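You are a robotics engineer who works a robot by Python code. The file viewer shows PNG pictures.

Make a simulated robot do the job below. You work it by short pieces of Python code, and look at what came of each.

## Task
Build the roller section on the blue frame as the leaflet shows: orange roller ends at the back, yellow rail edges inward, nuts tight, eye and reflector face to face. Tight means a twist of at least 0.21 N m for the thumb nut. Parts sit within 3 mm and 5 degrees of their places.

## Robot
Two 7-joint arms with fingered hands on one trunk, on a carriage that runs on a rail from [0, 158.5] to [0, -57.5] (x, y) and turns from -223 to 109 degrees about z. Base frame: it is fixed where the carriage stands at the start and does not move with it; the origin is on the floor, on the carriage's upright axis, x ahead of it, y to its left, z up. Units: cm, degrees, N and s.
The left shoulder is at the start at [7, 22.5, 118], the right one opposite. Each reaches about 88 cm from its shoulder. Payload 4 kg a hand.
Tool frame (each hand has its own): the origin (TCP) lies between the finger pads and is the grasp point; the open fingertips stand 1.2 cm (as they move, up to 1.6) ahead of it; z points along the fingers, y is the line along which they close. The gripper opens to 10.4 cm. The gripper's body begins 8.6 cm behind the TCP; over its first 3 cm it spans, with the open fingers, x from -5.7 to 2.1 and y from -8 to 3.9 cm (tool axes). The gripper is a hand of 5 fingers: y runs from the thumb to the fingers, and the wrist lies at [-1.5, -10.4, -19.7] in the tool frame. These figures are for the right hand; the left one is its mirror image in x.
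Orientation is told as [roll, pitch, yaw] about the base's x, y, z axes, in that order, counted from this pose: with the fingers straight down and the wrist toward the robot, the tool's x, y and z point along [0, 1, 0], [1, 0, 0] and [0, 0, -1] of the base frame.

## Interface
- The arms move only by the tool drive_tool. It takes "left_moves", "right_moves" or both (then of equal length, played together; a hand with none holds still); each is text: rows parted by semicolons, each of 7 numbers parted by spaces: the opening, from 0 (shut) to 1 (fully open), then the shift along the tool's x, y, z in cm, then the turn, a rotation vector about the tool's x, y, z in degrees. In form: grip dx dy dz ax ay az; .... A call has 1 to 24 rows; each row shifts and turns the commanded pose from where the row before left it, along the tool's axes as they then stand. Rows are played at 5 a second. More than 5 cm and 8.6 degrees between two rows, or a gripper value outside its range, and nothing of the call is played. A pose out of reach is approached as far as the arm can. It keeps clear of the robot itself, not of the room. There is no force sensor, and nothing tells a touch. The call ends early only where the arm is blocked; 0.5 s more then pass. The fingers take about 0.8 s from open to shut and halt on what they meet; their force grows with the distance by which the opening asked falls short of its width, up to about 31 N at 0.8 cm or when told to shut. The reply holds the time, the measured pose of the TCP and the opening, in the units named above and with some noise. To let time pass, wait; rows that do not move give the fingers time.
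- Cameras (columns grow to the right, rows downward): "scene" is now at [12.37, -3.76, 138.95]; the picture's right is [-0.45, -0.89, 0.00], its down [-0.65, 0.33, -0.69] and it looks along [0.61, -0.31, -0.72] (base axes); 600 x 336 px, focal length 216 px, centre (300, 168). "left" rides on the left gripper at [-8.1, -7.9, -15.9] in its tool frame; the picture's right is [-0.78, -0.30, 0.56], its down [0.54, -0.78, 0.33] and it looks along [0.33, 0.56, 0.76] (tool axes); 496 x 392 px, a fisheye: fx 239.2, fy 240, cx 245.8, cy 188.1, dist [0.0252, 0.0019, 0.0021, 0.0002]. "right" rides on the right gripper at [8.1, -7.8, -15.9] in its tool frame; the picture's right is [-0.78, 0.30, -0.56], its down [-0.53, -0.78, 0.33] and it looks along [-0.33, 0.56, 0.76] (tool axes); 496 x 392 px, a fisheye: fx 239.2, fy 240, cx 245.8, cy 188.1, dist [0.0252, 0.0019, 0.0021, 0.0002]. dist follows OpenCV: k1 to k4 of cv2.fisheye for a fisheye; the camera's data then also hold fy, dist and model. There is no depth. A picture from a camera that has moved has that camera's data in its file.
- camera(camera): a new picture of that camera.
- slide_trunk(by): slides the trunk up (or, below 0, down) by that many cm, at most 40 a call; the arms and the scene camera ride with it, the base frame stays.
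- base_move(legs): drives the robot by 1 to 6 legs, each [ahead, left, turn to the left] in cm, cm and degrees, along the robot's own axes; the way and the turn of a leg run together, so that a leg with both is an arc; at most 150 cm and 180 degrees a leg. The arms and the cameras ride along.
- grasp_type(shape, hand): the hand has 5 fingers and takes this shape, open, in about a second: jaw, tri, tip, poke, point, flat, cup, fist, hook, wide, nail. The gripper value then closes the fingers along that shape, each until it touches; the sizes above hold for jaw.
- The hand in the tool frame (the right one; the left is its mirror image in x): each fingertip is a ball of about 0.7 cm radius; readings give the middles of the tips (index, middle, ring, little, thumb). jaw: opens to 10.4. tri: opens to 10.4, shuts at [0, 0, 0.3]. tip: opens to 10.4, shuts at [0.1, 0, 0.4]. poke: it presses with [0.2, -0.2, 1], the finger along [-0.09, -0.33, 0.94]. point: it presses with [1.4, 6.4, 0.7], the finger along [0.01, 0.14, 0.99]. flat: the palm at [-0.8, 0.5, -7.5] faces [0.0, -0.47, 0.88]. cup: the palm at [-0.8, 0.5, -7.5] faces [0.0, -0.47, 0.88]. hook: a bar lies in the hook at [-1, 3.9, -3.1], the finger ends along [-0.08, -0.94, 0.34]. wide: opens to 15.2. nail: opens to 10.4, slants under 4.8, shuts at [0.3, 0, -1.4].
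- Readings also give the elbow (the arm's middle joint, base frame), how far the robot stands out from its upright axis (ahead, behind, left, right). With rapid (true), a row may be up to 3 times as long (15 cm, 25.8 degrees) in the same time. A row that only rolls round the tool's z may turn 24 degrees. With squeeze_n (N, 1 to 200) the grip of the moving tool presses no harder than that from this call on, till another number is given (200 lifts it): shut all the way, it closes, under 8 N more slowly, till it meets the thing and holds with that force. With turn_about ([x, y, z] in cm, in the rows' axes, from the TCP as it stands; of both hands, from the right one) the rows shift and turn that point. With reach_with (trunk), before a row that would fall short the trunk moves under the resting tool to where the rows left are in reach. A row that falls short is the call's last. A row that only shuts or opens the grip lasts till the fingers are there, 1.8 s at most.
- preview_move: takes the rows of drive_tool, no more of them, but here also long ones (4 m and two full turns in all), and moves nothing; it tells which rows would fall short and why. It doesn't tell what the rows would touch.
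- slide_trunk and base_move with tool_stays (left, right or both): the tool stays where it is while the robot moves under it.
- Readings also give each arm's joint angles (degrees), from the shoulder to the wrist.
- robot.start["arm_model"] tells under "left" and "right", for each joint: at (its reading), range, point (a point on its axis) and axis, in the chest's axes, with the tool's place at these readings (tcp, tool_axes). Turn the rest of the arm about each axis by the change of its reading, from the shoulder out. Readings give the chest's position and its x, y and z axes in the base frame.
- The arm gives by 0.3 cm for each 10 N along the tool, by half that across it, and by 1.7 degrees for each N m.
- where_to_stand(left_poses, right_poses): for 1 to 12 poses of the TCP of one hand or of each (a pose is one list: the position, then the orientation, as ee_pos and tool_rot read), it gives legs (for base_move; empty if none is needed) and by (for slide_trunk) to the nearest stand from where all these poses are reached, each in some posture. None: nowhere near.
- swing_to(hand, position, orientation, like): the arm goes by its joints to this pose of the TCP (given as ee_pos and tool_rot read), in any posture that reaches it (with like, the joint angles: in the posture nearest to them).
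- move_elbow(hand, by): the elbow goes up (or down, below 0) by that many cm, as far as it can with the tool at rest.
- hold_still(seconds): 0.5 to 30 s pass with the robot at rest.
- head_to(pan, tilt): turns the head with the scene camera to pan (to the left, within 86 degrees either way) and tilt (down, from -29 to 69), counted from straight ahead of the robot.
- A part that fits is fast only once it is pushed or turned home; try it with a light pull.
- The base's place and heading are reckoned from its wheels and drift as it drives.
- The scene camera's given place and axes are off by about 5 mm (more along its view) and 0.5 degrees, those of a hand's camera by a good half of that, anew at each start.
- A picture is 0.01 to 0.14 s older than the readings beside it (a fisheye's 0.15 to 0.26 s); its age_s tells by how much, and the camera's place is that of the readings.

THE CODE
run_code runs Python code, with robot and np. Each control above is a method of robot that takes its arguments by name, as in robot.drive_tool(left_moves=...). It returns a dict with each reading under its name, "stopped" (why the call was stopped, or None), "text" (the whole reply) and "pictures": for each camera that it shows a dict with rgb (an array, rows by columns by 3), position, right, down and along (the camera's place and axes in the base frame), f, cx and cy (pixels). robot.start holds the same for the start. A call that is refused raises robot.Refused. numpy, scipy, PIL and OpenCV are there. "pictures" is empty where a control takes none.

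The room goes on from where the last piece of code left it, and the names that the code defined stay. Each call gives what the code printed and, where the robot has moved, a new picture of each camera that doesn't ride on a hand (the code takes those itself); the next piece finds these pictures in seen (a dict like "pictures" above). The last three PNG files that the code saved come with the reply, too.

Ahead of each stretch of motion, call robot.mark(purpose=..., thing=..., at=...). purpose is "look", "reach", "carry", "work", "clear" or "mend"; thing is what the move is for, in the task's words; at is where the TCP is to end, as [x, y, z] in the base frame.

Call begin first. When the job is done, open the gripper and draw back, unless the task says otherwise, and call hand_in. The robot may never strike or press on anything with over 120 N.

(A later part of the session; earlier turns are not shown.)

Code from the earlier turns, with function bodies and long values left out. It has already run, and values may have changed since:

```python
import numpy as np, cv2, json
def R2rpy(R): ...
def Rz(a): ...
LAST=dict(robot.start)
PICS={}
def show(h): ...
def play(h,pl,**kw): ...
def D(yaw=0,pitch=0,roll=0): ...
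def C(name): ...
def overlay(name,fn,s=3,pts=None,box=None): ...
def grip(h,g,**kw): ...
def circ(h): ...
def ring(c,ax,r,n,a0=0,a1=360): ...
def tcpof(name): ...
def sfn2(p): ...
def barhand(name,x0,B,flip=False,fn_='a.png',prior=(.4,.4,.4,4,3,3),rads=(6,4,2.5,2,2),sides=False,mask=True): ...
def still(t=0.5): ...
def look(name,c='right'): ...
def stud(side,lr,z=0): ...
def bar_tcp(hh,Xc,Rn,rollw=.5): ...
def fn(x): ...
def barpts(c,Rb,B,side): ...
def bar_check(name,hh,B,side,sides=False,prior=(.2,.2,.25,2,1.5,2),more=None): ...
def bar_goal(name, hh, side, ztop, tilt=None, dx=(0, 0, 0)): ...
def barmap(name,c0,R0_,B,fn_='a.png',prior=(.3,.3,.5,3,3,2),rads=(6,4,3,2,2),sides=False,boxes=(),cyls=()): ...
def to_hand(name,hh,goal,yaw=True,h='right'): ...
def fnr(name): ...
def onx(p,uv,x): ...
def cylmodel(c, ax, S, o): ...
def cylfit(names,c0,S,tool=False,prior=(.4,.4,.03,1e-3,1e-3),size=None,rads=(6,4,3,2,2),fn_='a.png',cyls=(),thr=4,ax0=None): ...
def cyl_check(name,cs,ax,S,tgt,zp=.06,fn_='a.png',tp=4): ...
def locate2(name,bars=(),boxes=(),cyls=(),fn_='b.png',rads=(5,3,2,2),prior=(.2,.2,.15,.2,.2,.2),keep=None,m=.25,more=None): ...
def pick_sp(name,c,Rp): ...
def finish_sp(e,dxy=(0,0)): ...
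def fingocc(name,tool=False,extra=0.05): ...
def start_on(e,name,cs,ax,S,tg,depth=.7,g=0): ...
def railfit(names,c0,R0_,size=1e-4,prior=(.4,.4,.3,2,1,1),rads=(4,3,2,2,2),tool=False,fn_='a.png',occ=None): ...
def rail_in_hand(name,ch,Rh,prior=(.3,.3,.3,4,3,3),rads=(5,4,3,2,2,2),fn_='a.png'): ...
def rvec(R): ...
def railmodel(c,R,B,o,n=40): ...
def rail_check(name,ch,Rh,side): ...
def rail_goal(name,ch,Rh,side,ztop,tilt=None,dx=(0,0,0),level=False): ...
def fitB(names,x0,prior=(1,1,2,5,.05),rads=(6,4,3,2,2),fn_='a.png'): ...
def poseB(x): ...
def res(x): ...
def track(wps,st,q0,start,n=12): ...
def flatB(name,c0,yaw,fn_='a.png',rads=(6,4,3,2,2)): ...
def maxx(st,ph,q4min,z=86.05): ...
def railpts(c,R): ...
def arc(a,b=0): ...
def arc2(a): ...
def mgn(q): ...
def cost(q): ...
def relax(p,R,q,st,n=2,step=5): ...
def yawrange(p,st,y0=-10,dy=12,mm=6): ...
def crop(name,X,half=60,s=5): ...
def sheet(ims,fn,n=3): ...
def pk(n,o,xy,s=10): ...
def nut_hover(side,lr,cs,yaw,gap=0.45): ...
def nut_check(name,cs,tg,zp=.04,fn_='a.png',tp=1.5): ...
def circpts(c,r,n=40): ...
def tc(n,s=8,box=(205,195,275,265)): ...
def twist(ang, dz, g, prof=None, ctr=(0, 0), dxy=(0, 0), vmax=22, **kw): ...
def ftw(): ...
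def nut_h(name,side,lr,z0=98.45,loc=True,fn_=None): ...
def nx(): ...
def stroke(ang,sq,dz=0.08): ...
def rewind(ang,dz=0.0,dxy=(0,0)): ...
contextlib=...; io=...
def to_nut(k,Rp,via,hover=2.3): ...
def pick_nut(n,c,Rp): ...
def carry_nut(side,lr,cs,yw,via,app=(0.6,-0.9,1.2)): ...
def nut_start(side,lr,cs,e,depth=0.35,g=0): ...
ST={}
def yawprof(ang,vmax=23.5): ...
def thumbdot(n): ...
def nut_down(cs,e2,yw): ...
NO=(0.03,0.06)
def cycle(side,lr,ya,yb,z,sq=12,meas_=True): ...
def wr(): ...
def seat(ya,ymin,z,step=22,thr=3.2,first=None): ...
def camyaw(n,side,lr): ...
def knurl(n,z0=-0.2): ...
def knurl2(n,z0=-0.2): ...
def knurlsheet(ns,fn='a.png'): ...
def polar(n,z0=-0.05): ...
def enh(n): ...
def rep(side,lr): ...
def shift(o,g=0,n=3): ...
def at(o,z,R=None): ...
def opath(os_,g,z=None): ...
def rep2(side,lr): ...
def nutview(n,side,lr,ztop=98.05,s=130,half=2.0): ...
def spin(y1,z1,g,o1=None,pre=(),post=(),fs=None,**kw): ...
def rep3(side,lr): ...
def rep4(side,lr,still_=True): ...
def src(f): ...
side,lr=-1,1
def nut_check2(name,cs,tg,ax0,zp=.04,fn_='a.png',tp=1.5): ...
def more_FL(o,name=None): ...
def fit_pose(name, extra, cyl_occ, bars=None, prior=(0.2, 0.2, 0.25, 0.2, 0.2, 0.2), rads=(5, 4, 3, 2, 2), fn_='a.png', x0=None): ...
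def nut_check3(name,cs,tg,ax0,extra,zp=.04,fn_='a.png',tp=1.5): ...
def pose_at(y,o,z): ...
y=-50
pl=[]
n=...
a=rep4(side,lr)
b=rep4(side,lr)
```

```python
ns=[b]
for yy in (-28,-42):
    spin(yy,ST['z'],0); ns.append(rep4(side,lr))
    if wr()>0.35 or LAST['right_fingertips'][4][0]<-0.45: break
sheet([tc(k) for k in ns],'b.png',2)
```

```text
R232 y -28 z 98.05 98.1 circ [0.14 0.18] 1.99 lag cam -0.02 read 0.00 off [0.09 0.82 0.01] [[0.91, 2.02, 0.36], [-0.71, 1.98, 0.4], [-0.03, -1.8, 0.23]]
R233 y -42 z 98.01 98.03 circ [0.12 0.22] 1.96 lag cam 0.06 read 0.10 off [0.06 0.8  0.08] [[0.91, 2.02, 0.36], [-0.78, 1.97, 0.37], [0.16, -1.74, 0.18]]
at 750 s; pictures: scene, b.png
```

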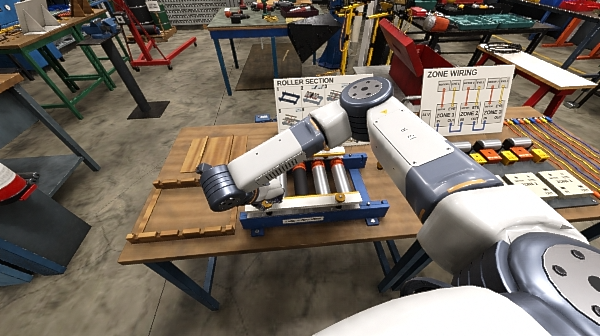

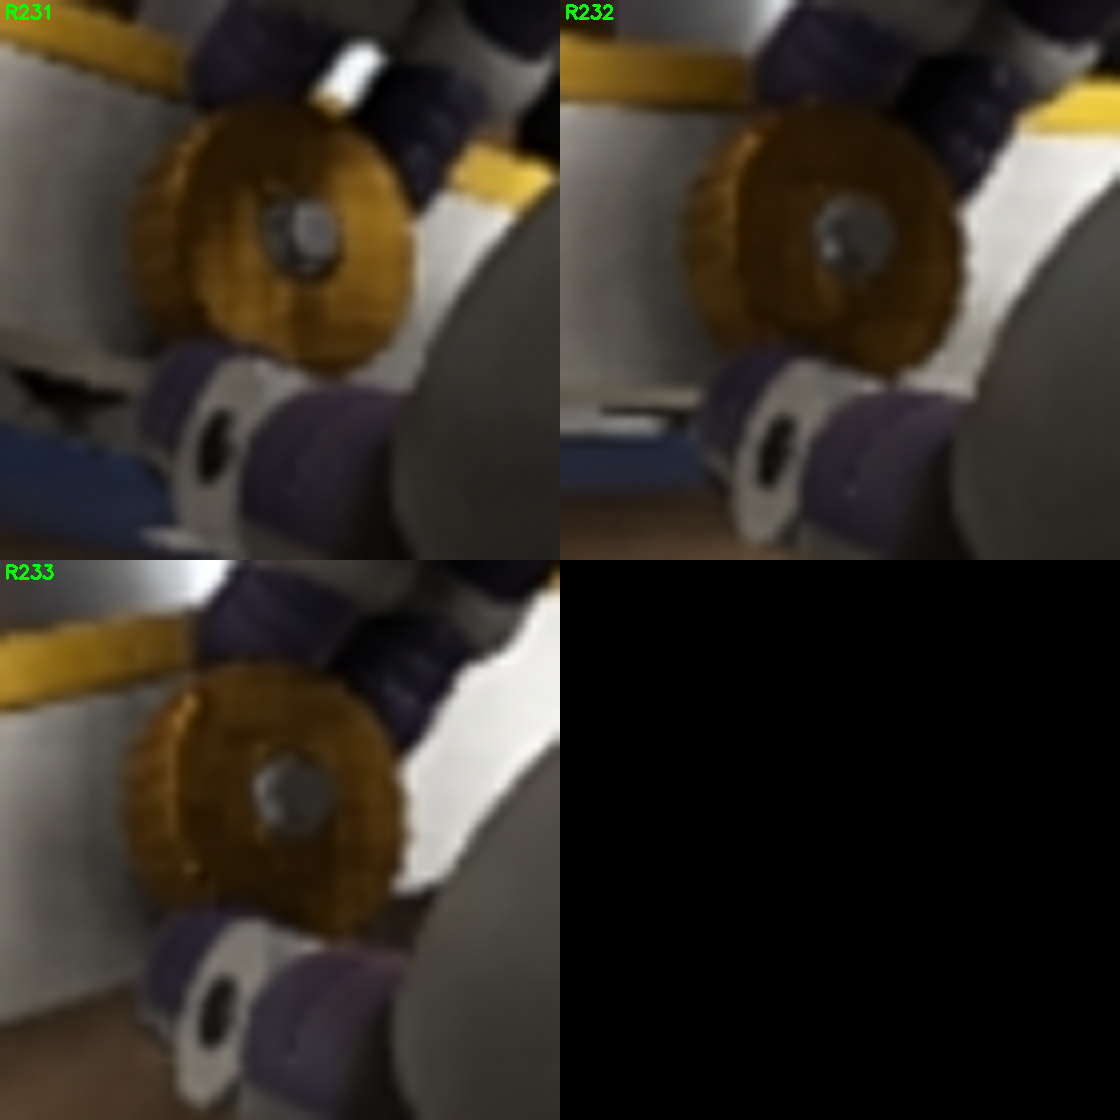

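```python
ST['C']=np.array([49.48,-37.10]); ST['z']=98.12
shift(NO,n=2)
spin(150,98.12,0.37,o1=NO,pre=(0.37,))
a=rep4(side,lr); show('right'); print(nut_h(a,side,lr,98.13)); t,R=tcpof(a); print(t-stud(side,lr,0))
sheet([tc(a)],'b.png',1)
```

```text
R234 y 150 z 97.33 97.83 circ [-0.07  0.04] 2.7 lag cam 0.14 read 0.30 off [-0.15 -0.31  0.29] [[0.81, 2.6, 0.37], [-0.89, 2.62, 0.39], [0.02, -2.66, 0.26]]
right t 756.0 pos [ 49.89 -37.13  97.83] rot [0.0, 0.1, 150.3] gap 3.9 | meas-cmd [ 0.34 -0.03 -0.29] [-0.05 -0.09  0.3 ] 
   q [85.5, 35.4, -104.7, 84.7, 126.8, -69.0, -91.6] elbow [48.05, -69.37, 127.41] chest [0.05, -44.94, 130.04]
fit [-0.07  0.   -0.48  0.15  0.1  -0.09] sd [0.02 0.2  0.07 0.18 0.11 0.09] [(28, 0.24)]
cyl top [ 49.63 -37.07  97.71] bottom [ 49.63 -37.07  96.75] tilt [-0.  0.] n 58 res 0.58 
97.71301020634561
[ 0.15595889 -0.07756077 97.34933663]
at 756 s; pictures: scene, b.png
```

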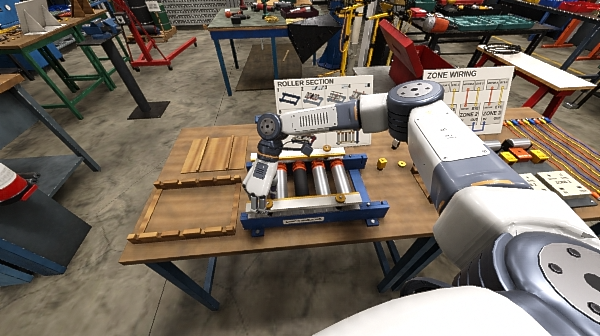

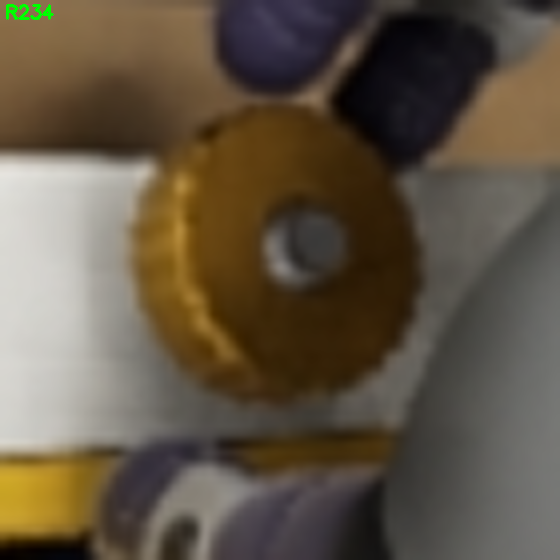

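```python
ST['C']=np.array([49.38,-37.08])
spin(150,98.12,0,fs=[1.0],squeeze_n=30)
grip('right',0,squeeze_n=30)
spin(50,98.12,0); ns=[rep4(side,lr)]; print(ST['sum'])
sheet([tc(k) for k in ns],'b.png',2)
```

```text
R235 y 50 z 97.91 98.04 circ [-0.32  3.81] 3.54 lag cam 0.16 read 0.10 off [-0.17  1.23  0.1 ] [[0.95, 0.5, 0.51], [-1.0, 0.33, 0.24], [1.6, 0.83, -0.51]]
1417
at 760 s; pictures: scene, b.png
```

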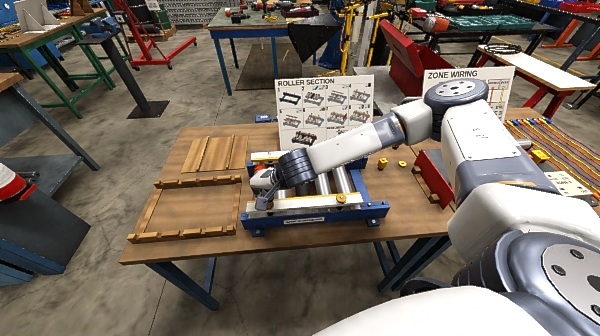

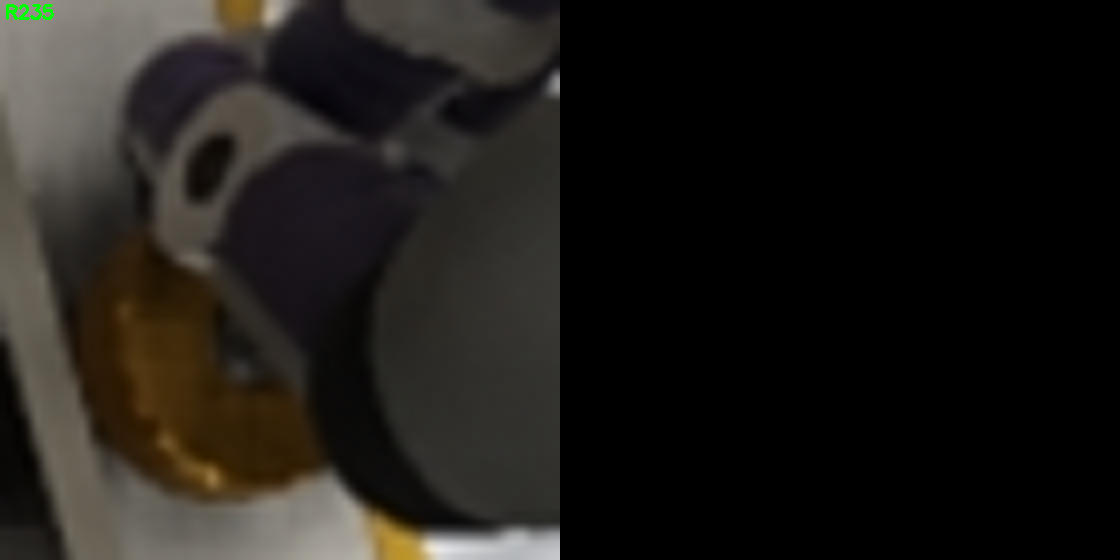

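```python
robot.mark(purpose='mend',thing='thumb nut',at=[49.6,-37.1,97.9])
y=50; pl=[]
pl.append((*pose_at(y,(0.05,-0.5),98.2),0)); pl.append((*pose_at(y,(0.1,-1.15),98.45),0))
pl.append((*pose_at(y,(0.1,-1.2),99.3),0.12)); pl.append((*pose_at(y+3,(0.1,-1.0),99.9),0.37))
for yy,oo,zz in [(y+10,(0.05,-0.6),100.0),(y+18,(0.03,-0.2),100.0),(y+26,NO,99.8),(y+33,NO,99.3),(y+38,NO,98.7),(y+40,NO,98.3),(y+40,NO,98.12)]:
    pl.append((*pose_at(yy,oo,zz),0.37))
play('right',pl); ST.update(y=90,z=98.12,o=np.array(NO))
n=rep4(side,lr); show('right')
print(nut_h(n,side,lr,98.13)); t,R=tcpof(n); print(R.T@(stud(side,lr,0)-t))
sheet([tc(n)],'b.png',1)
```

```text
R236 y 90 z 97.91 97.89 circ [-0.1  -0.02] 2.75 lag cam 0.30 read 0.30 off [-0.11 -0.07  0.23] [[0.9, 2.54, 0.4], [-0.84, 2.63, 0.38], [0.02, -2.77, 0.3]]
right t 763.5 pos [ 49.52 -37.21  97.89] rot [-0.2, -0.1, 90.3] gap 3.89 | meas-cmd [ 0.11 -0.07 -0.23] [ 0.1 -0.2  0.3] 
   q [96.7, 46.4, -121.8, 109.3, 92.7, -26.2, -11.2] elbow [46.59, -75.81, 132.53] chest [-0.07, -45.08, 130.38]
fit [ 0.15 -0.05 -0.04  0.25 -0.01 -0.04] sd [0.01 0.06 0.03 0.16 0.06 0.06] [(59, 0.21)]
cyl top [ 49.65 -37.07  98.06] bottom [ 49.65 -37.07  97.1 ] tilt [-0. -0.] n 58 res 0.41 
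98.05807773630497
[ 0.32740207 -0.46993109 97.87776417]
at 763 s; pictures: scene, b.png
```

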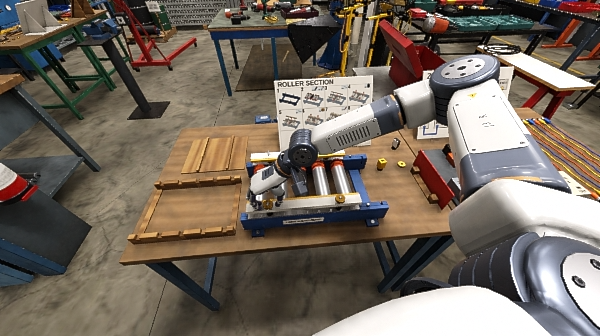

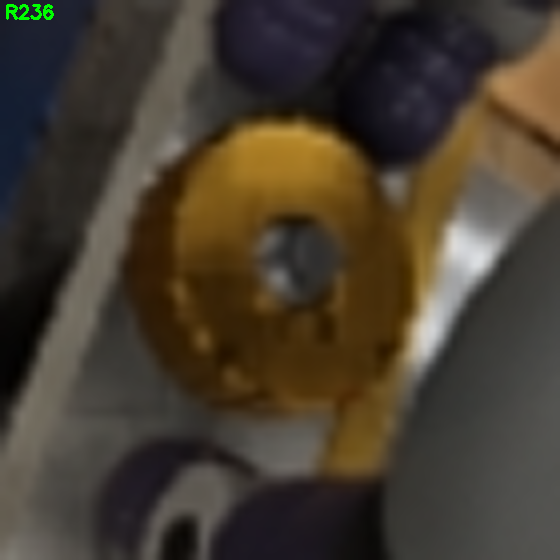

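```python
robot.mark(purpose='work',thing='thumb nut',at=[49.6,-37.1,97.9])
ST['C']=np.array([49.42,-37.05]); ST['z']=98.02
grip('right',0,squeeze_n=30)
shift((0.12,0.85)); ns=[rep4(side,lr)]; l0=wr()
for yy in (76,62,48):
    spin(yy,ST['z'],0,fs=[.5,1.]); ns.append(rep4(side,lr))
    if wr()-l0>0.4 or abs(LAST['right_fingertips'][4][0])>0.45 or LAST['right_fingertips'][4][2]<0.05: break
sheet([tc(k) for k in ns],'b.png',2); print(ST['sum'])
```

```text
R237 y 90 z 98.41 98.4 circ [-0.34  1.3 ] 1.85 lag cam -0.02 read -0.10 off [-0.81 -0.06 -0.37] [[1.22, 2.29, 0.7], [-0.95, -0.44, -0.21], [-0.05, -0.52, -0.1]]
R238 y 76 z 98.43 98.43 circ [-0.36  1.26] 1.8 lag cam 0.03 read -0.10 off [-0.84  0.02 -0.4 ] [[1.07, 2.36, 0.71], [-0.91, -0.46, -0.32], [-0.05, -0.52, -0.1]]
1431
at 767 s; pictures: scene, b.png
```

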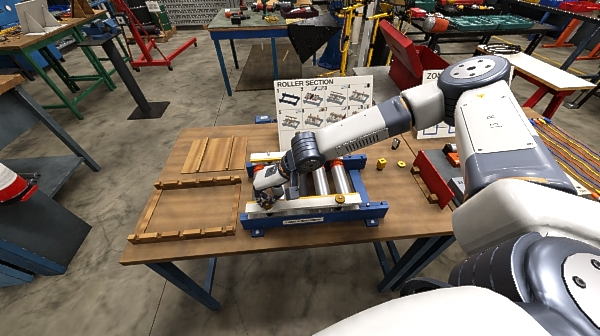

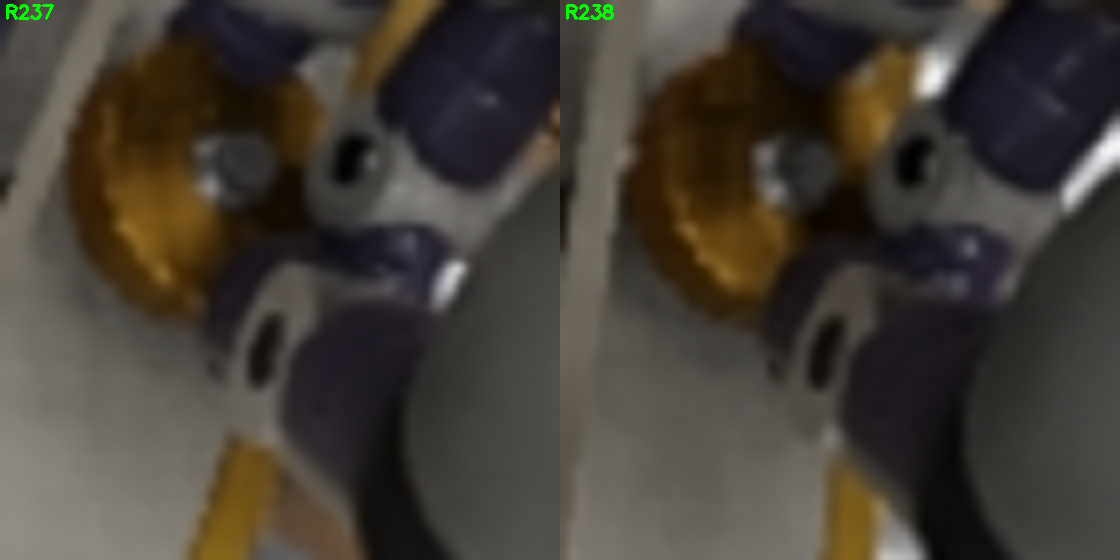

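```python
def pose_p(y,o,z,pt=0):
    R=D(y,pt); p=np.array([*ST['C'],z])-R@[o[0],o[1],0]; p[2]=z; return p,R
robot.mark(purpose='mend',thing='thumb nut',at=[49.6,-37.1,97.9])
y=76; pl=[]
pl.append((*pose_p(y,(0.7,0.85),98.5),0)); pl.append((*pose_p(y,(0.85,0.85),99.0),0.2))
pl.append((*pose_p(y,(0.8,0.7),99.5),0.37)); pl.append((*pose_p(y+3,(0.5,0.4),99.7,-1),0.37))
ST['C']=np.array([49.42,-36.98])
for yy,oo,zz,pt in [(y+7,(0.2,0.15),99.7,-2.5),(y+11,NO,99.4,-4),(y+13,NO,98.8,-4),(y+14,NO,98.35,-4),(y+14,NO,98.12,-4)]:
    pl.append((*pose_p(yy,oo,zz,pt),0.37))
play('right',pl); ST.update(y=90,z=98.12,o=np.array(NO))
n=rep4(side,lr); show('right')
h=nut_h(n,side,lr,98.13); t,R=tcpof(n); print(R.T@(stud(side,lr,h-.48)-t),t)
sheet([tc(n)],'b.png',1)
```

```text
R239 y 90 z 98.10 98.07 circ [ 0.09 -0.02] 2.75 lag cam 0.52 read 0.50 off [-0.24  0.01  0.05] [[0.8, 2.63, 0.36], [-0.85, 2.56, 0.47], [0.04, -2.77, 0.31]]
right t 770.0 pos [ 49.69 -37.02  98.07] rot [-0.2, -3.7, 90.5] gap 3.96 | meas-cmd [ 0.24  0.02 -0.05] [-0.3  -0.2   0.49] 
   q [96.9, 47.7, -123.1, 109.5, 96.5, -22.1, -16.0] elbow [46.28, -76.76, 132.24] chest [-0.1, -45.12, 130.27]
fit [ 0.17 -0.05 -0.04  0.22  0.07 -0.04] sd [0.01 0.06 0.03 0.16 0.07 0.06] [(58, 0.25)]
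cyl top [ 49.65 -37.07  98.06] bottom [ 49.65 -37.07  97.1 ] tilt [ 0. -0.] n 58 res 0.42 
[0.12449839 0.05700136 0.49574539] [ 49.77068207 -37.15409012  98.07338765]
at 770 s; pictures: scene, b.png
```

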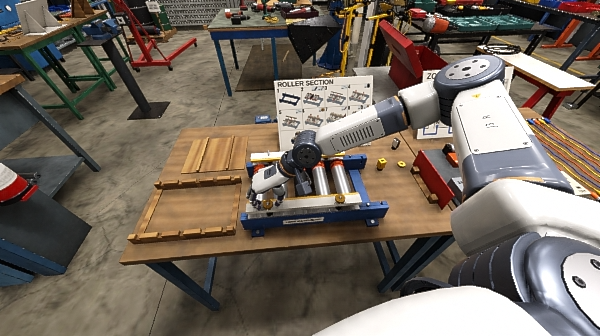

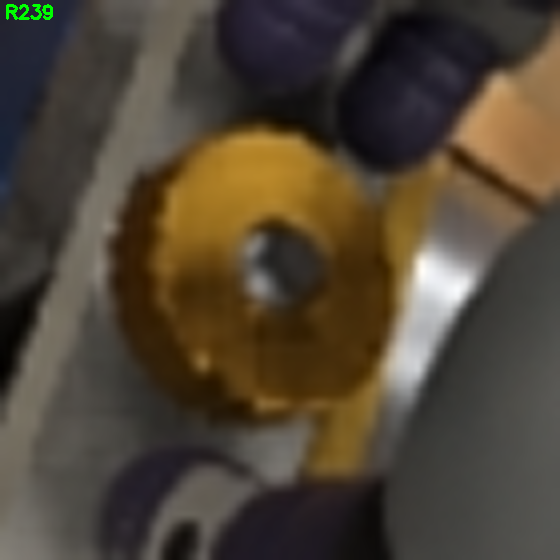

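```python
robot.mark(purpose='work',thing='thumb nut',at=[49.6,-37.1,97.9])
ST['C']=np.array([49.30,-36.98]); ST['z']=97.92
play('right',[(*pose_p(90,NO,97.92,-4),0.37)])
grip('right',0,squeeze_n=30)
a=rep4(side,lr); show('right'); sheet([tc(a)],'b.png',1)
```

```text
R240 y 90 z 98.05 98.11 circ [-0.02 -0.43] 1.65 lag cam 0.48 read 0.40 off [-0.32  0.35 -0.16] [[1.01, 0.86, 0.48], [-0.89, 0.97, 0.49], [-0.12, -2.07, 0.29]]
right t 772.4 pos [ 49.65 -36.7   98.11] rot [-0.3, -4.1, 90.4] gap 1.24 | meas-cmd [0.32 0.34 0.19] [ 0.1  -0.3   0.38] 
   q [96.8, 47.5, -123.0, 109.5, 96.0, -21.5, -15.6] elbow [46.55, -76.49, 132.05] chest [-0.07, -44.9, 130.21]
at 772 s; pictures: scene, b.png
```

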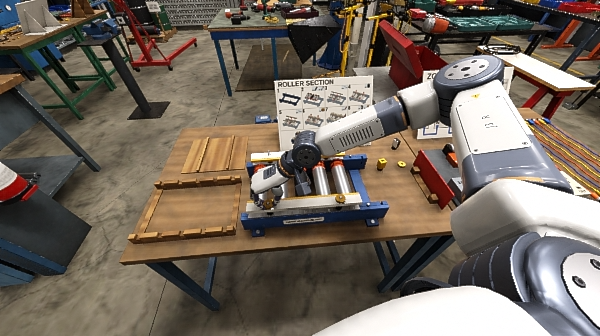

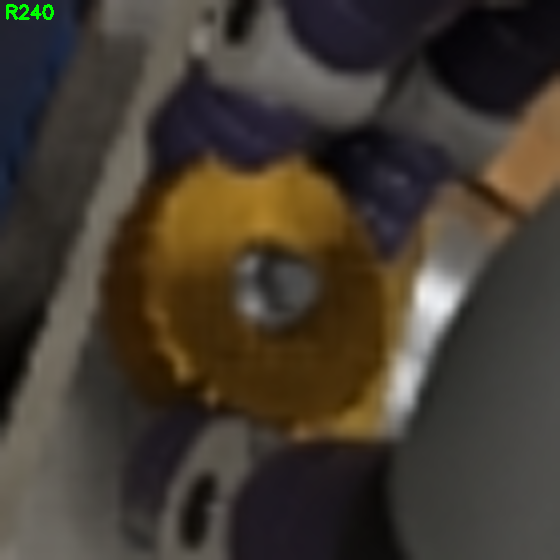

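```python
def tipov(name,fn,ft=None,s=12,box=(195,185,285,275),h=98.06):
    t,R=tcpof(name); p=C(name); pts={}
    ft=np.array(PICS[name].get('tips',LAST['right_fingertips']) if ft is None else ft)
    for i in (0,1,4):
        c=t+R@ft[i]; d=c-p['position']; X,_=ring(c,d,0.7,30); pts['f%d'%i]=np.r_[X,X[:1]]; print(i,(c-stud(side,lr,0)).round(2),np.linalg.norm((c-stud(side,lr,0))[:2]).round(2))
    pts['top']=circpts(stud(side,lr,h),1.46); pts['bot']=circpts(stud(side,lr,h-.96),1.46)
    overlay(name,fn,s,pts,box)
print(PICS[a].keys())
n=nx(); look(n); print(LAST['right_fingertips'],LAST['right_finger_gap']); show('right')
print(nut_h(n,side,lr,98.1))
tipov(n,'a.png')
tipov('R230','b.png',[[1.05, 2.03, 0.37], [-0.89, 1.91, 0.41],[0,0,0],[0,0,0],[0.16, -1.61, 0.23]])
```

```text
dict_keys(['position', 'right', 'down', 'along', 'f', 'cx', 'cy', 'fy', 'dist', 'model', 'age_s', 'rgb', 'cam', 'read', 'epoch', 'cmd', 'raw'])
[[1.65, 1.26, 0.57], [-1.01, 0.22, 0.21], [-2.48, -0.71, -6.11], [-3.59, -0.72, -6.58], [-0.77, 0.15, -0.41]] 0.52
right t 772.9 pos [ 50.5  -36.8   97.91] rot [-0.6, -4.5, 90.1] gap 0.52 | meas-cmd [ 1.17  0.24 -0.01] [ 0.5  -0.6   0.06] 
   q [96.6, 47.8, -122.8, 109.0, 96.3, -21.2, -16.4] elbow [46.22, -76.82, 132.35] chest [0.28, -45.08, 130.31]
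fit [-0.15 -0.1   0.02 -0.17  0.74  0.32] sd [0.02 0.08 0.05 0.17 0.12 0.09] [(50, 0.76)]
cyl top [ 49.64 -37.06  98.19] bottom [ 49.64 -37.06  97.23] tilt [ 0. -0.] n 46 res 0.62 
98.19444874931267
0 [-0.99  1.42 97.49] 1.74
1 [ 1.68  0.38 97.76] 1.72
4 [ 1.44  0.26 98.38] 1.46
0 [ 1.72  0.87 97.64] 1.93
1 [ 1.6  -1.06 97.59] 1.92
4 [-1.92 -0.01 97.73] 1.92
at 773 s; pictures: scene, a.png, b.png
```

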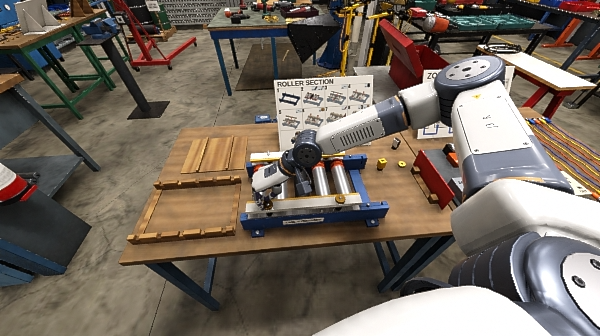

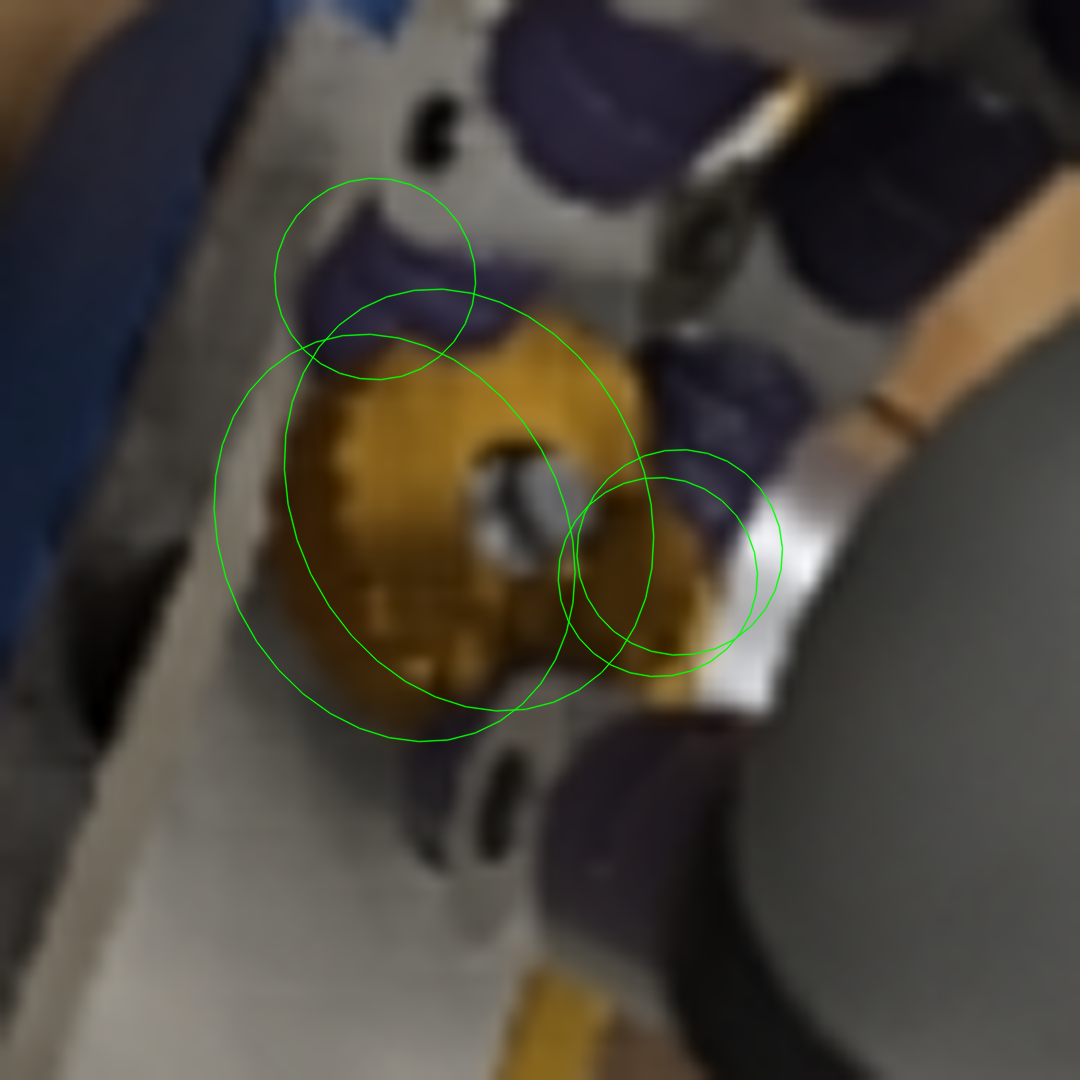

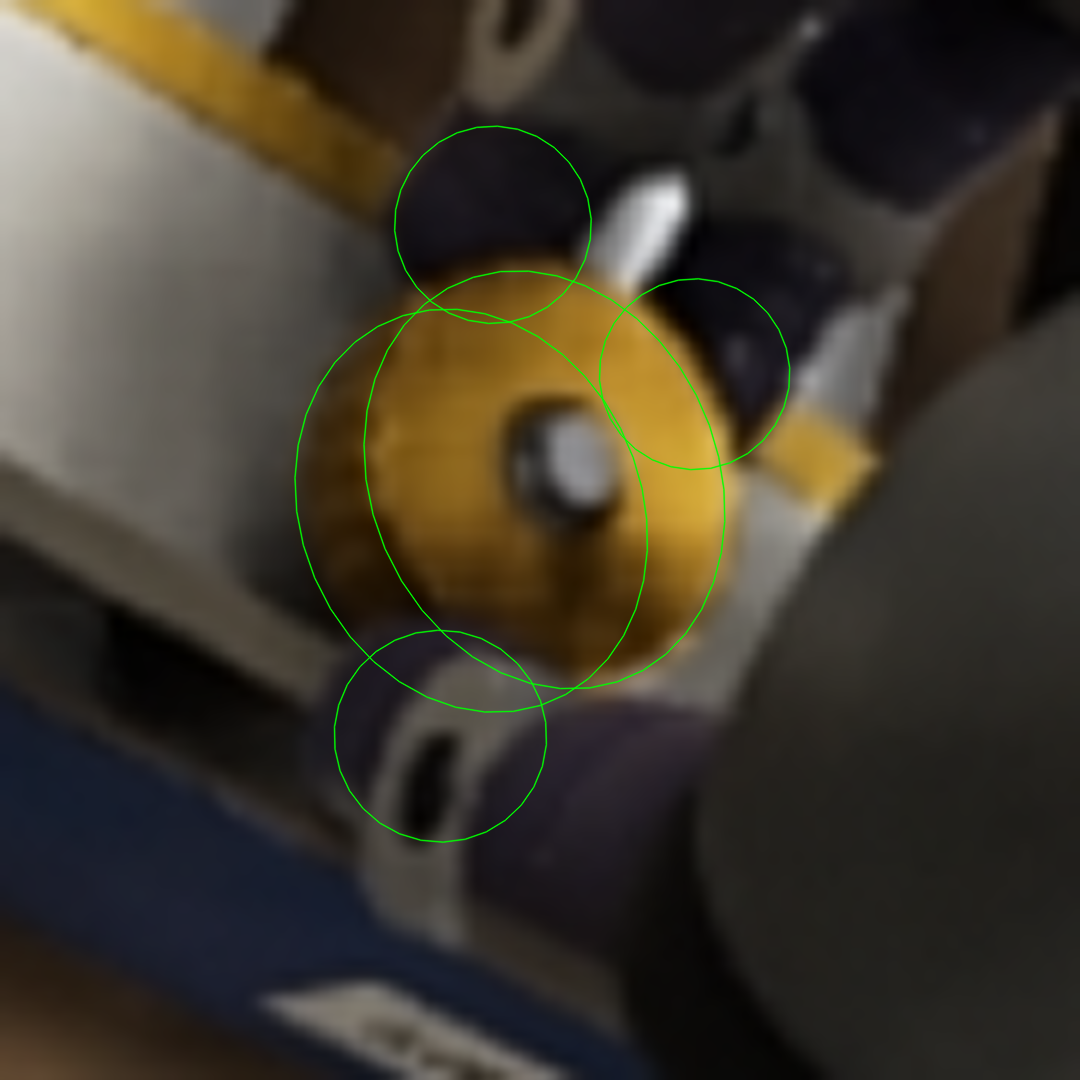

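```python
robot.mark(purpose='mend',thing='thumb nut',at=[49.6,-37.1,98.2])
y=90; pl=[]
pl.append((*pose_p(y,(0.7,-0.1),98.05,-4),0)); pl.append((*pose_p(y,(1.05,-0.15),98.6,-4),0.25))
pl.append((*pose_p(y,(1.05,-0.15),99.4,-4),0.37)); pl.append((*pose_p(y-5,(0.8,0),99.8,-3),0.37))
ST['C']=np.array([49.36,-37.05])
for yy,oo,zz,pt in [(77,(0.4,0.05),99.9,-2),(69,NO,99.9,-1),(61,NO,99.9,0),(53,NO,99.8,0),(45,NO,99.6,0),(37,NO,99.3,0),(30,NO,98.9,0),(26,NO,98.55,0),(25,NO,98.4,0)]:
    pl.append((*pose_p(yy,oo,zz,pt),0.37))
play('right',pl); ST.update(y=25,z=98.4,o=np.array(NO))
n=rep4(side,lr); show('right')
h=nut_h(n,side,lr,98.13); t,R=tcpof(n); print(R.T@(stud(side,lr,h)-t),t)
sheet([tc(n)],'b.png',1)
tipov('R240','a.png',[[1.01, 0.86, 0.48], [-0.89, 0.97, 0.49],[0,0,0],[0,0,0],[-0.12, -2.07, 0.29]])
```

```text
R242 y 25 z 97.93 98.04 circ [-0.04  0.04] 2.73 lag cam 0.45 read 0.50 off [0.02 0.28 0.36] [[0.89, 2.61, 0.41], [-0.92, 2.63, 0.39], [-0.03, -2.69, 0.27]]
right t 776.4 pos [ 49.57 -36.97  98.04] rot [-0.3, -0.1, 25.5] gap 3.86 | meas-cmd [ 0.25  0.13 -0.36] [-0.23 -0.22  0.5 ] 
   q [85.2, 41.3, -108.1, 122.8, 36.2, -72.2, 92.1] elbow [47.57, -72.92, 126.8] chest [-0.03, -45.08, 129.66]
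fit [ 0.11 -0.07 -0.09 -0.25 -0.14 -0.01] sd [0.01 0.02 0.02 0.07 0.06 0.03] [(112, 0.27)]
cyl top [ 49.65 -37.06  98.02] bottom [ 49.65 -37.06  97.06] tilt [0. 0.] n 56 res 0.43 
[ 0.02217    -0.05134852 -0.07827107] [ 49.70239599 -37.06348192  97.93797584]
0 [-0.95  1.05 97.63] 1.41
1 [ 0.95  1.17 97.65] 1.51
4 [ 0.2  -1.88 97.61] 1.89
at 776 s; pictures: scene, b.png, a.png
```

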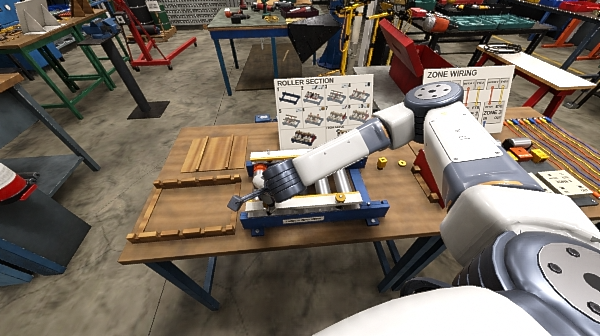

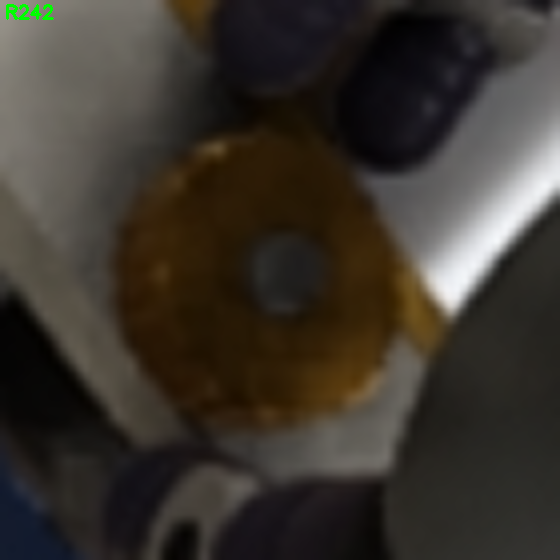

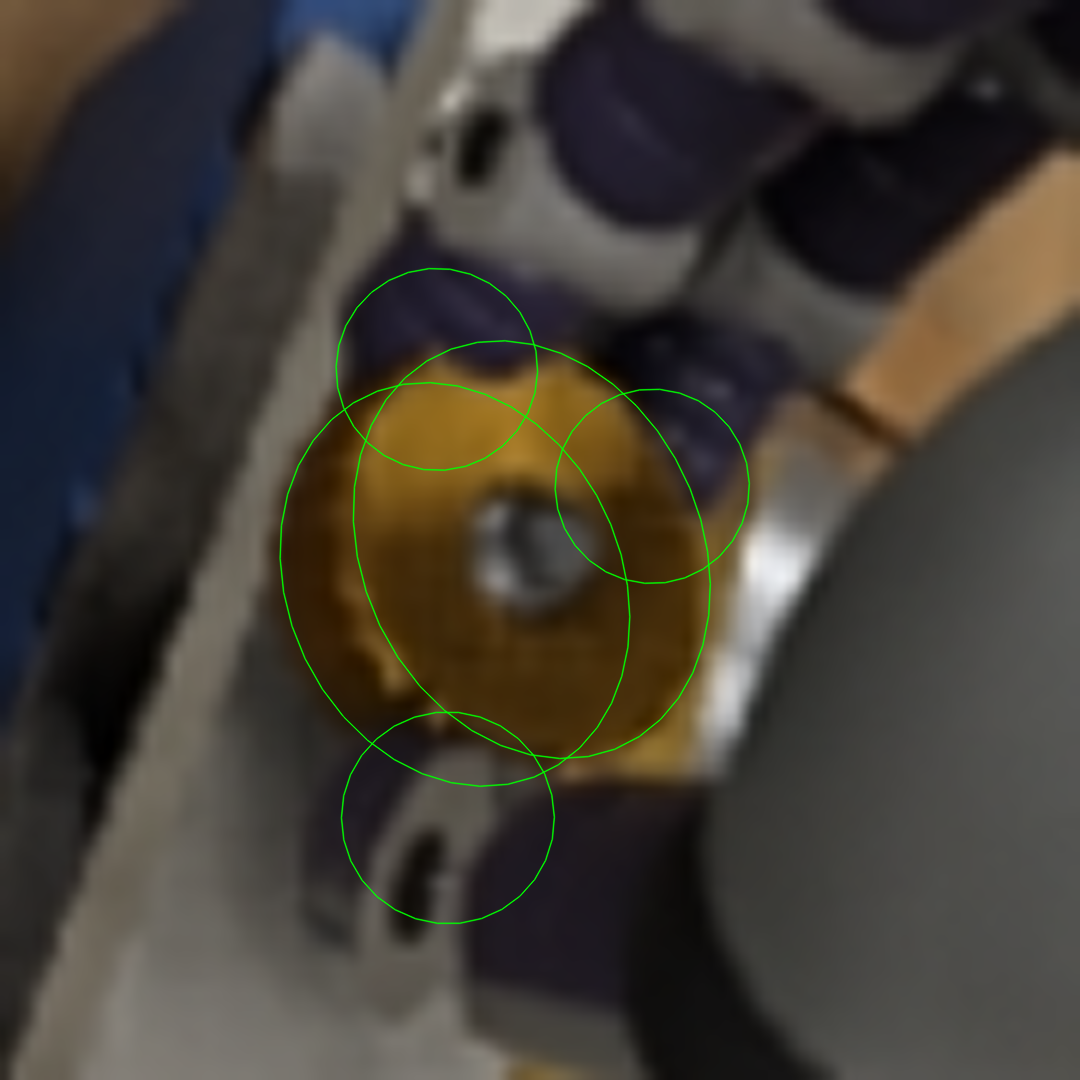

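```python
robot.mark(purpose='work',thing='thumb nut',at=[49.6,-37.1,98.1])
ST['z']=98.48
play('right',[(*pose_p(25,NO,98.48),0.37)])
grip('right',0,squeeze_n=18)
a=rep4(side,lr); show('right'); sheet([tc(a)],'b.png',1)
```

```text
R243 y 25 z 98.03 98.13 circ [-0.08  0.01] 1.94 lag cam 0.49 read 0.40 off [0.08 0.27 0.35] [[0.9, 1.69, 0.45], [-0.83, 1.8, 0.38], [-0.01, -1.93, 0.24]]
right t 779.0 pos [ 49.53 -36.92  98.13] rot [-0.3, -0.2, 25.4] gap 2.02 | meas-cmd [ 0.21  0.18 -0.35] [-0.19 -0.31  0.4 ] 
   q [85.2, 41.3, -108.0, 123.0, 36.2, -72.5, 92.2] elbow [47.57, -72.92, 126.8] chest [-0.03, -45.08, 129.66]
at 779 s; pictures: scene, b.png
```

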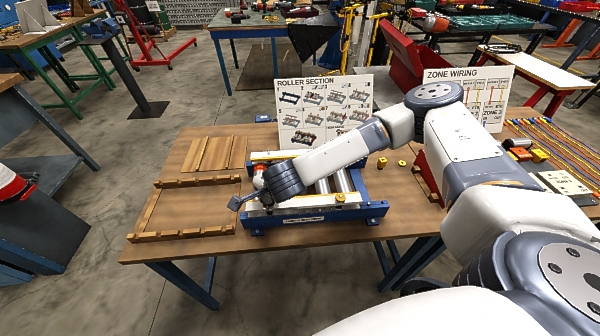

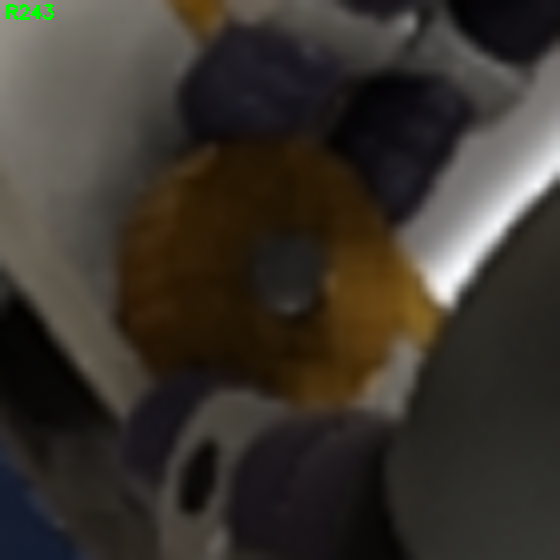

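```python
def tw(y1,g=0,**kw):
    y0=ST['y']; k=int(np.ceil(abs(y1-y0)/8.)); pl=[(*pose_p(y0+(y1-y0)*f,ST['o'],ST['z']),g) for f in np.arange(1,k+1)/k]
    play('right',pl,**kw); ST['y']=y1
    if g==0 and y1<y0: ST['sum']+=y0-y1
ns=[a]; u0=thumbdot(a)[0]
for yy in (9,-7,-23):
    tw(yy); ns.append(rep4(side,lr)); d=thumbdot(ns[-1])[0]-u0; print('   thumb',round(d,1),ftw())
    if d>2.2 or LAST['right_fingertips'][4][2]<0.05 or circ('right')[1]<1.8: break
sheet([tc(k) for k in ns],'b.png',2); print(ST['sum'])
```

```text
R244 y 9 z 98.02 98.13 circ [-0.08  0.01] 1.94 lag cam 0.38 read 0.30 off [0.13 0.25 0.35] [[0.9, 1.69, 0.45], [-0.83, 1.8, 0.38], [-0.01, -1.93, 0.24]]
   thumb 1.0 (0.7, [[0.9, 1.69, 0.45], [-0.83, 1.8, 0.38], [-0.01, -1.93, 0.24]])
R245 y -7 z 98.02 98.13 circ [-0.08  0.01] 1.94 lag cam 0.18 read 0.20 off [0.21 0.23 0.35] [[0.9, 1.69, 0.45], [-0.83, 1.8, 0.38], [-0.01, -1.93, 0.24]]
   thumb 1.0 (0.7, [[0.9, 1.69, 0.45], [-0.83, 1.8, 0.38], [-0.01, -1.93, 0.24]])
R246 y -23 z 98.03 98.16 circ [-0.08  0.01] 1.94 lag cam 0.34 read 0.30 off [0.18 0.39 0.32] [[0.9, 1.69, 0.45], [-0.83, 1.8, 0.38], [-0.01, -1.93, 0.24]]
   thumb 1.0 (0.7, [[0.9, 1.69, 0.45], [-0.83, 1.8, 0.38], [-0.01, -1.93, 0.24]])
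1479
at 783 s; pictures: scene, b.png
```

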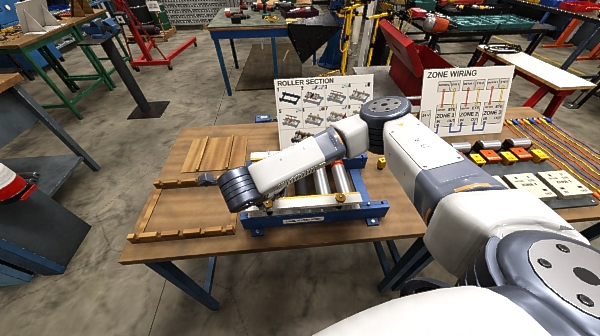

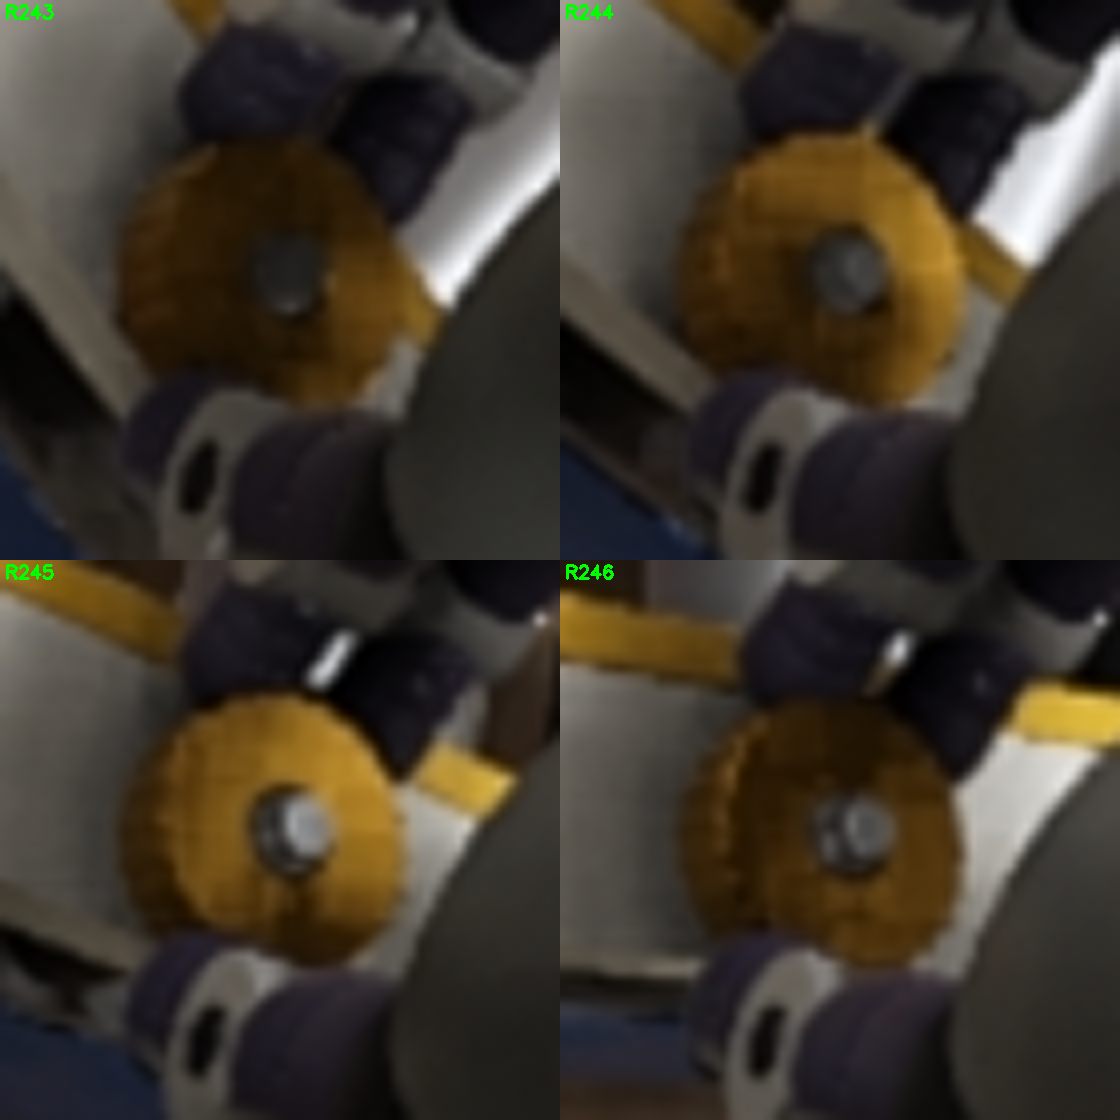

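```python
ns=[]
for yy in (-44,-65):
    tw(yy); ns.append(rep4(side,lr)); d=thumbdot(ns[-1])[0]-u0; print('   thumb',round(d,1),ftw(),LAST['right_joint angles'])
    if d>2.2 or LAST['right_fingertips'][4][2]<0.05 or circ('right')[1]<1.8: break
sheet([tc(k) for k in ns],'b.png',2); print(ST['sum']); print(nut_h(ns[-1],side,lr,98.13))
```

```text
R247 y -44 z 98.08 98.17 circ [-0.02  0.03] 1.9 lag cam 0.11 read 0.00 off [0.28 0.32 0.31] [[0.9, 1.69, 0.45], [-0.77, 1.77, 0.48], [-0.05, -1.87, 0.3]]
   thumb 0.6 (1.8, [[0.9, 1.69, 0.45], [-0.77, 1.77, 0.48], [-0.05, -1.87, 0.3]]) [84.8, 20.5, -105.7, 104.9, 63.1, -107.6, 151.9]
R248 y -65 z 98.11 98.14 circ [-0.02  0.03] 1.9 lag cam 0.38 read 0.40 off [0.4  0.23 0.34] [[0.9, 1.69, 0.45], [-0.77, 1.77, 0.48], [-0.05, -1.87, 0.3]]
   thumb 1.0 (1.8, [[0.9, 1.69, 0.45], [-0.77, 1.77, 0.48], [-0.05, -1.87, 0.3]]) [89.9, 15.5, -111.2, 95.9, 79.8, -105.5, 167.8]
1521
fit [ 0.    0.05 -0.04 -0.07  0.05 -0.02] sd [0.02 0.01 0.02 0.04 0.07 0.03] [(150, 0.37)]
cyl top [ 49.65 -37.07  98.01] bottom [ 49.65 -37.07  97.05] tilt [-0.  0.] n 47 res 0.43 
98.00632003479132
at 786 s; pictures: scene, b.png
```

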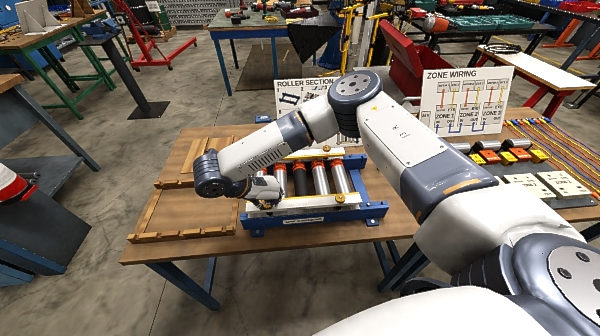

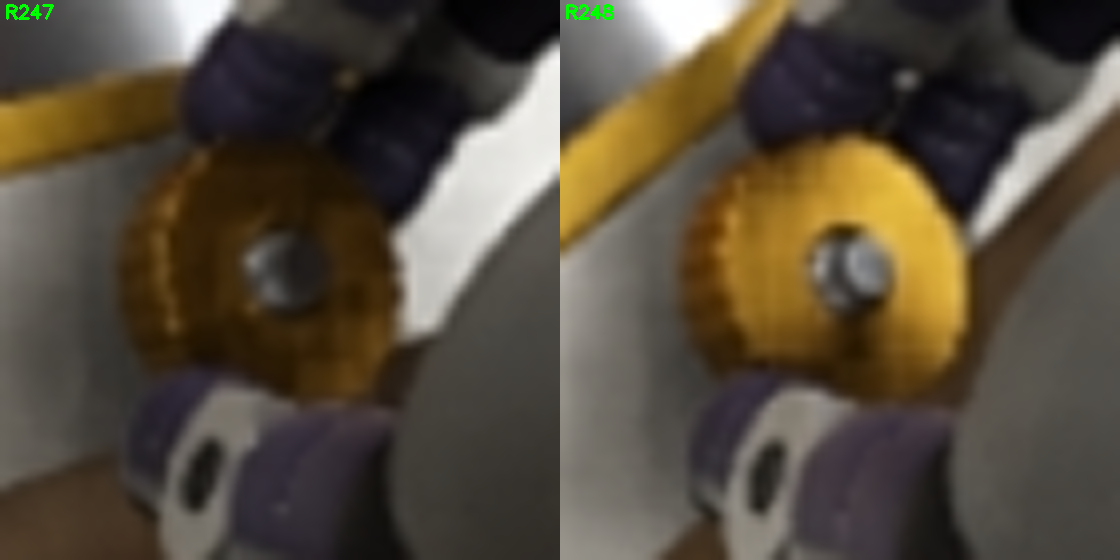

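```python
ks=['R196','R197','R201','R208','R211','R212','R228','R245','R248']
sheet([tc(k) for k in ks],'a.png',3)
for k,sl in [('R196',(-1,-1)),('R197',(-1,-1)),('R198',(-1,-1)),('R199',(-1,-1)),('R200',(-1,-1)),('R201',(-1,-1)),('R190',(-1,-1)),('R191',(-1,-1)),('R192',(-1,-1)),('R193',(-1,-1)),('R194',(-1,-1)),('R195',(-1,-1))]:
    with contextlib.redirect_stdout(io.StringIO()): h=nut_h(k,*sl,98.13,loc=False)
    print(k,R2rpy(tcpof(k)[1])[2].round(),tcpof(k)[0].round(2),round(h,2))
```

```text
R196 -50.0 [ 51.53 -59.02  97.82] 98.05
R197 -12.0 [ 49.51 -58.78  97.88] 98.12
R198 -12.0 [ 49.55 -58.99  97.99] 98.08
R199 -12.0 [ 49.51 -58.99  98.13] 98.1
R200 -12.0 [ 49.52 -58.99  97.99] 98.08
R201 -27.0 [ 49.94 -59.32  97.9 ] 98.15
R190 -50.0 [ 50.71 -58.89  97.87] 98.07
R191 -50.0 [ 51.52 -59.57  97.85] 98.02
R192 -50.0 [ 50.97 -59.67  97.86] 97.95
R193 -50.0 [ 51.08 -59.52  97.82] 97.95
R194 -50.0 [ 51.2  -59.42  97.84] 97.92
R195 -50.0 [ 51.37 -59.26  97.86] 98.1
at 786 s; pictures: a.png
```

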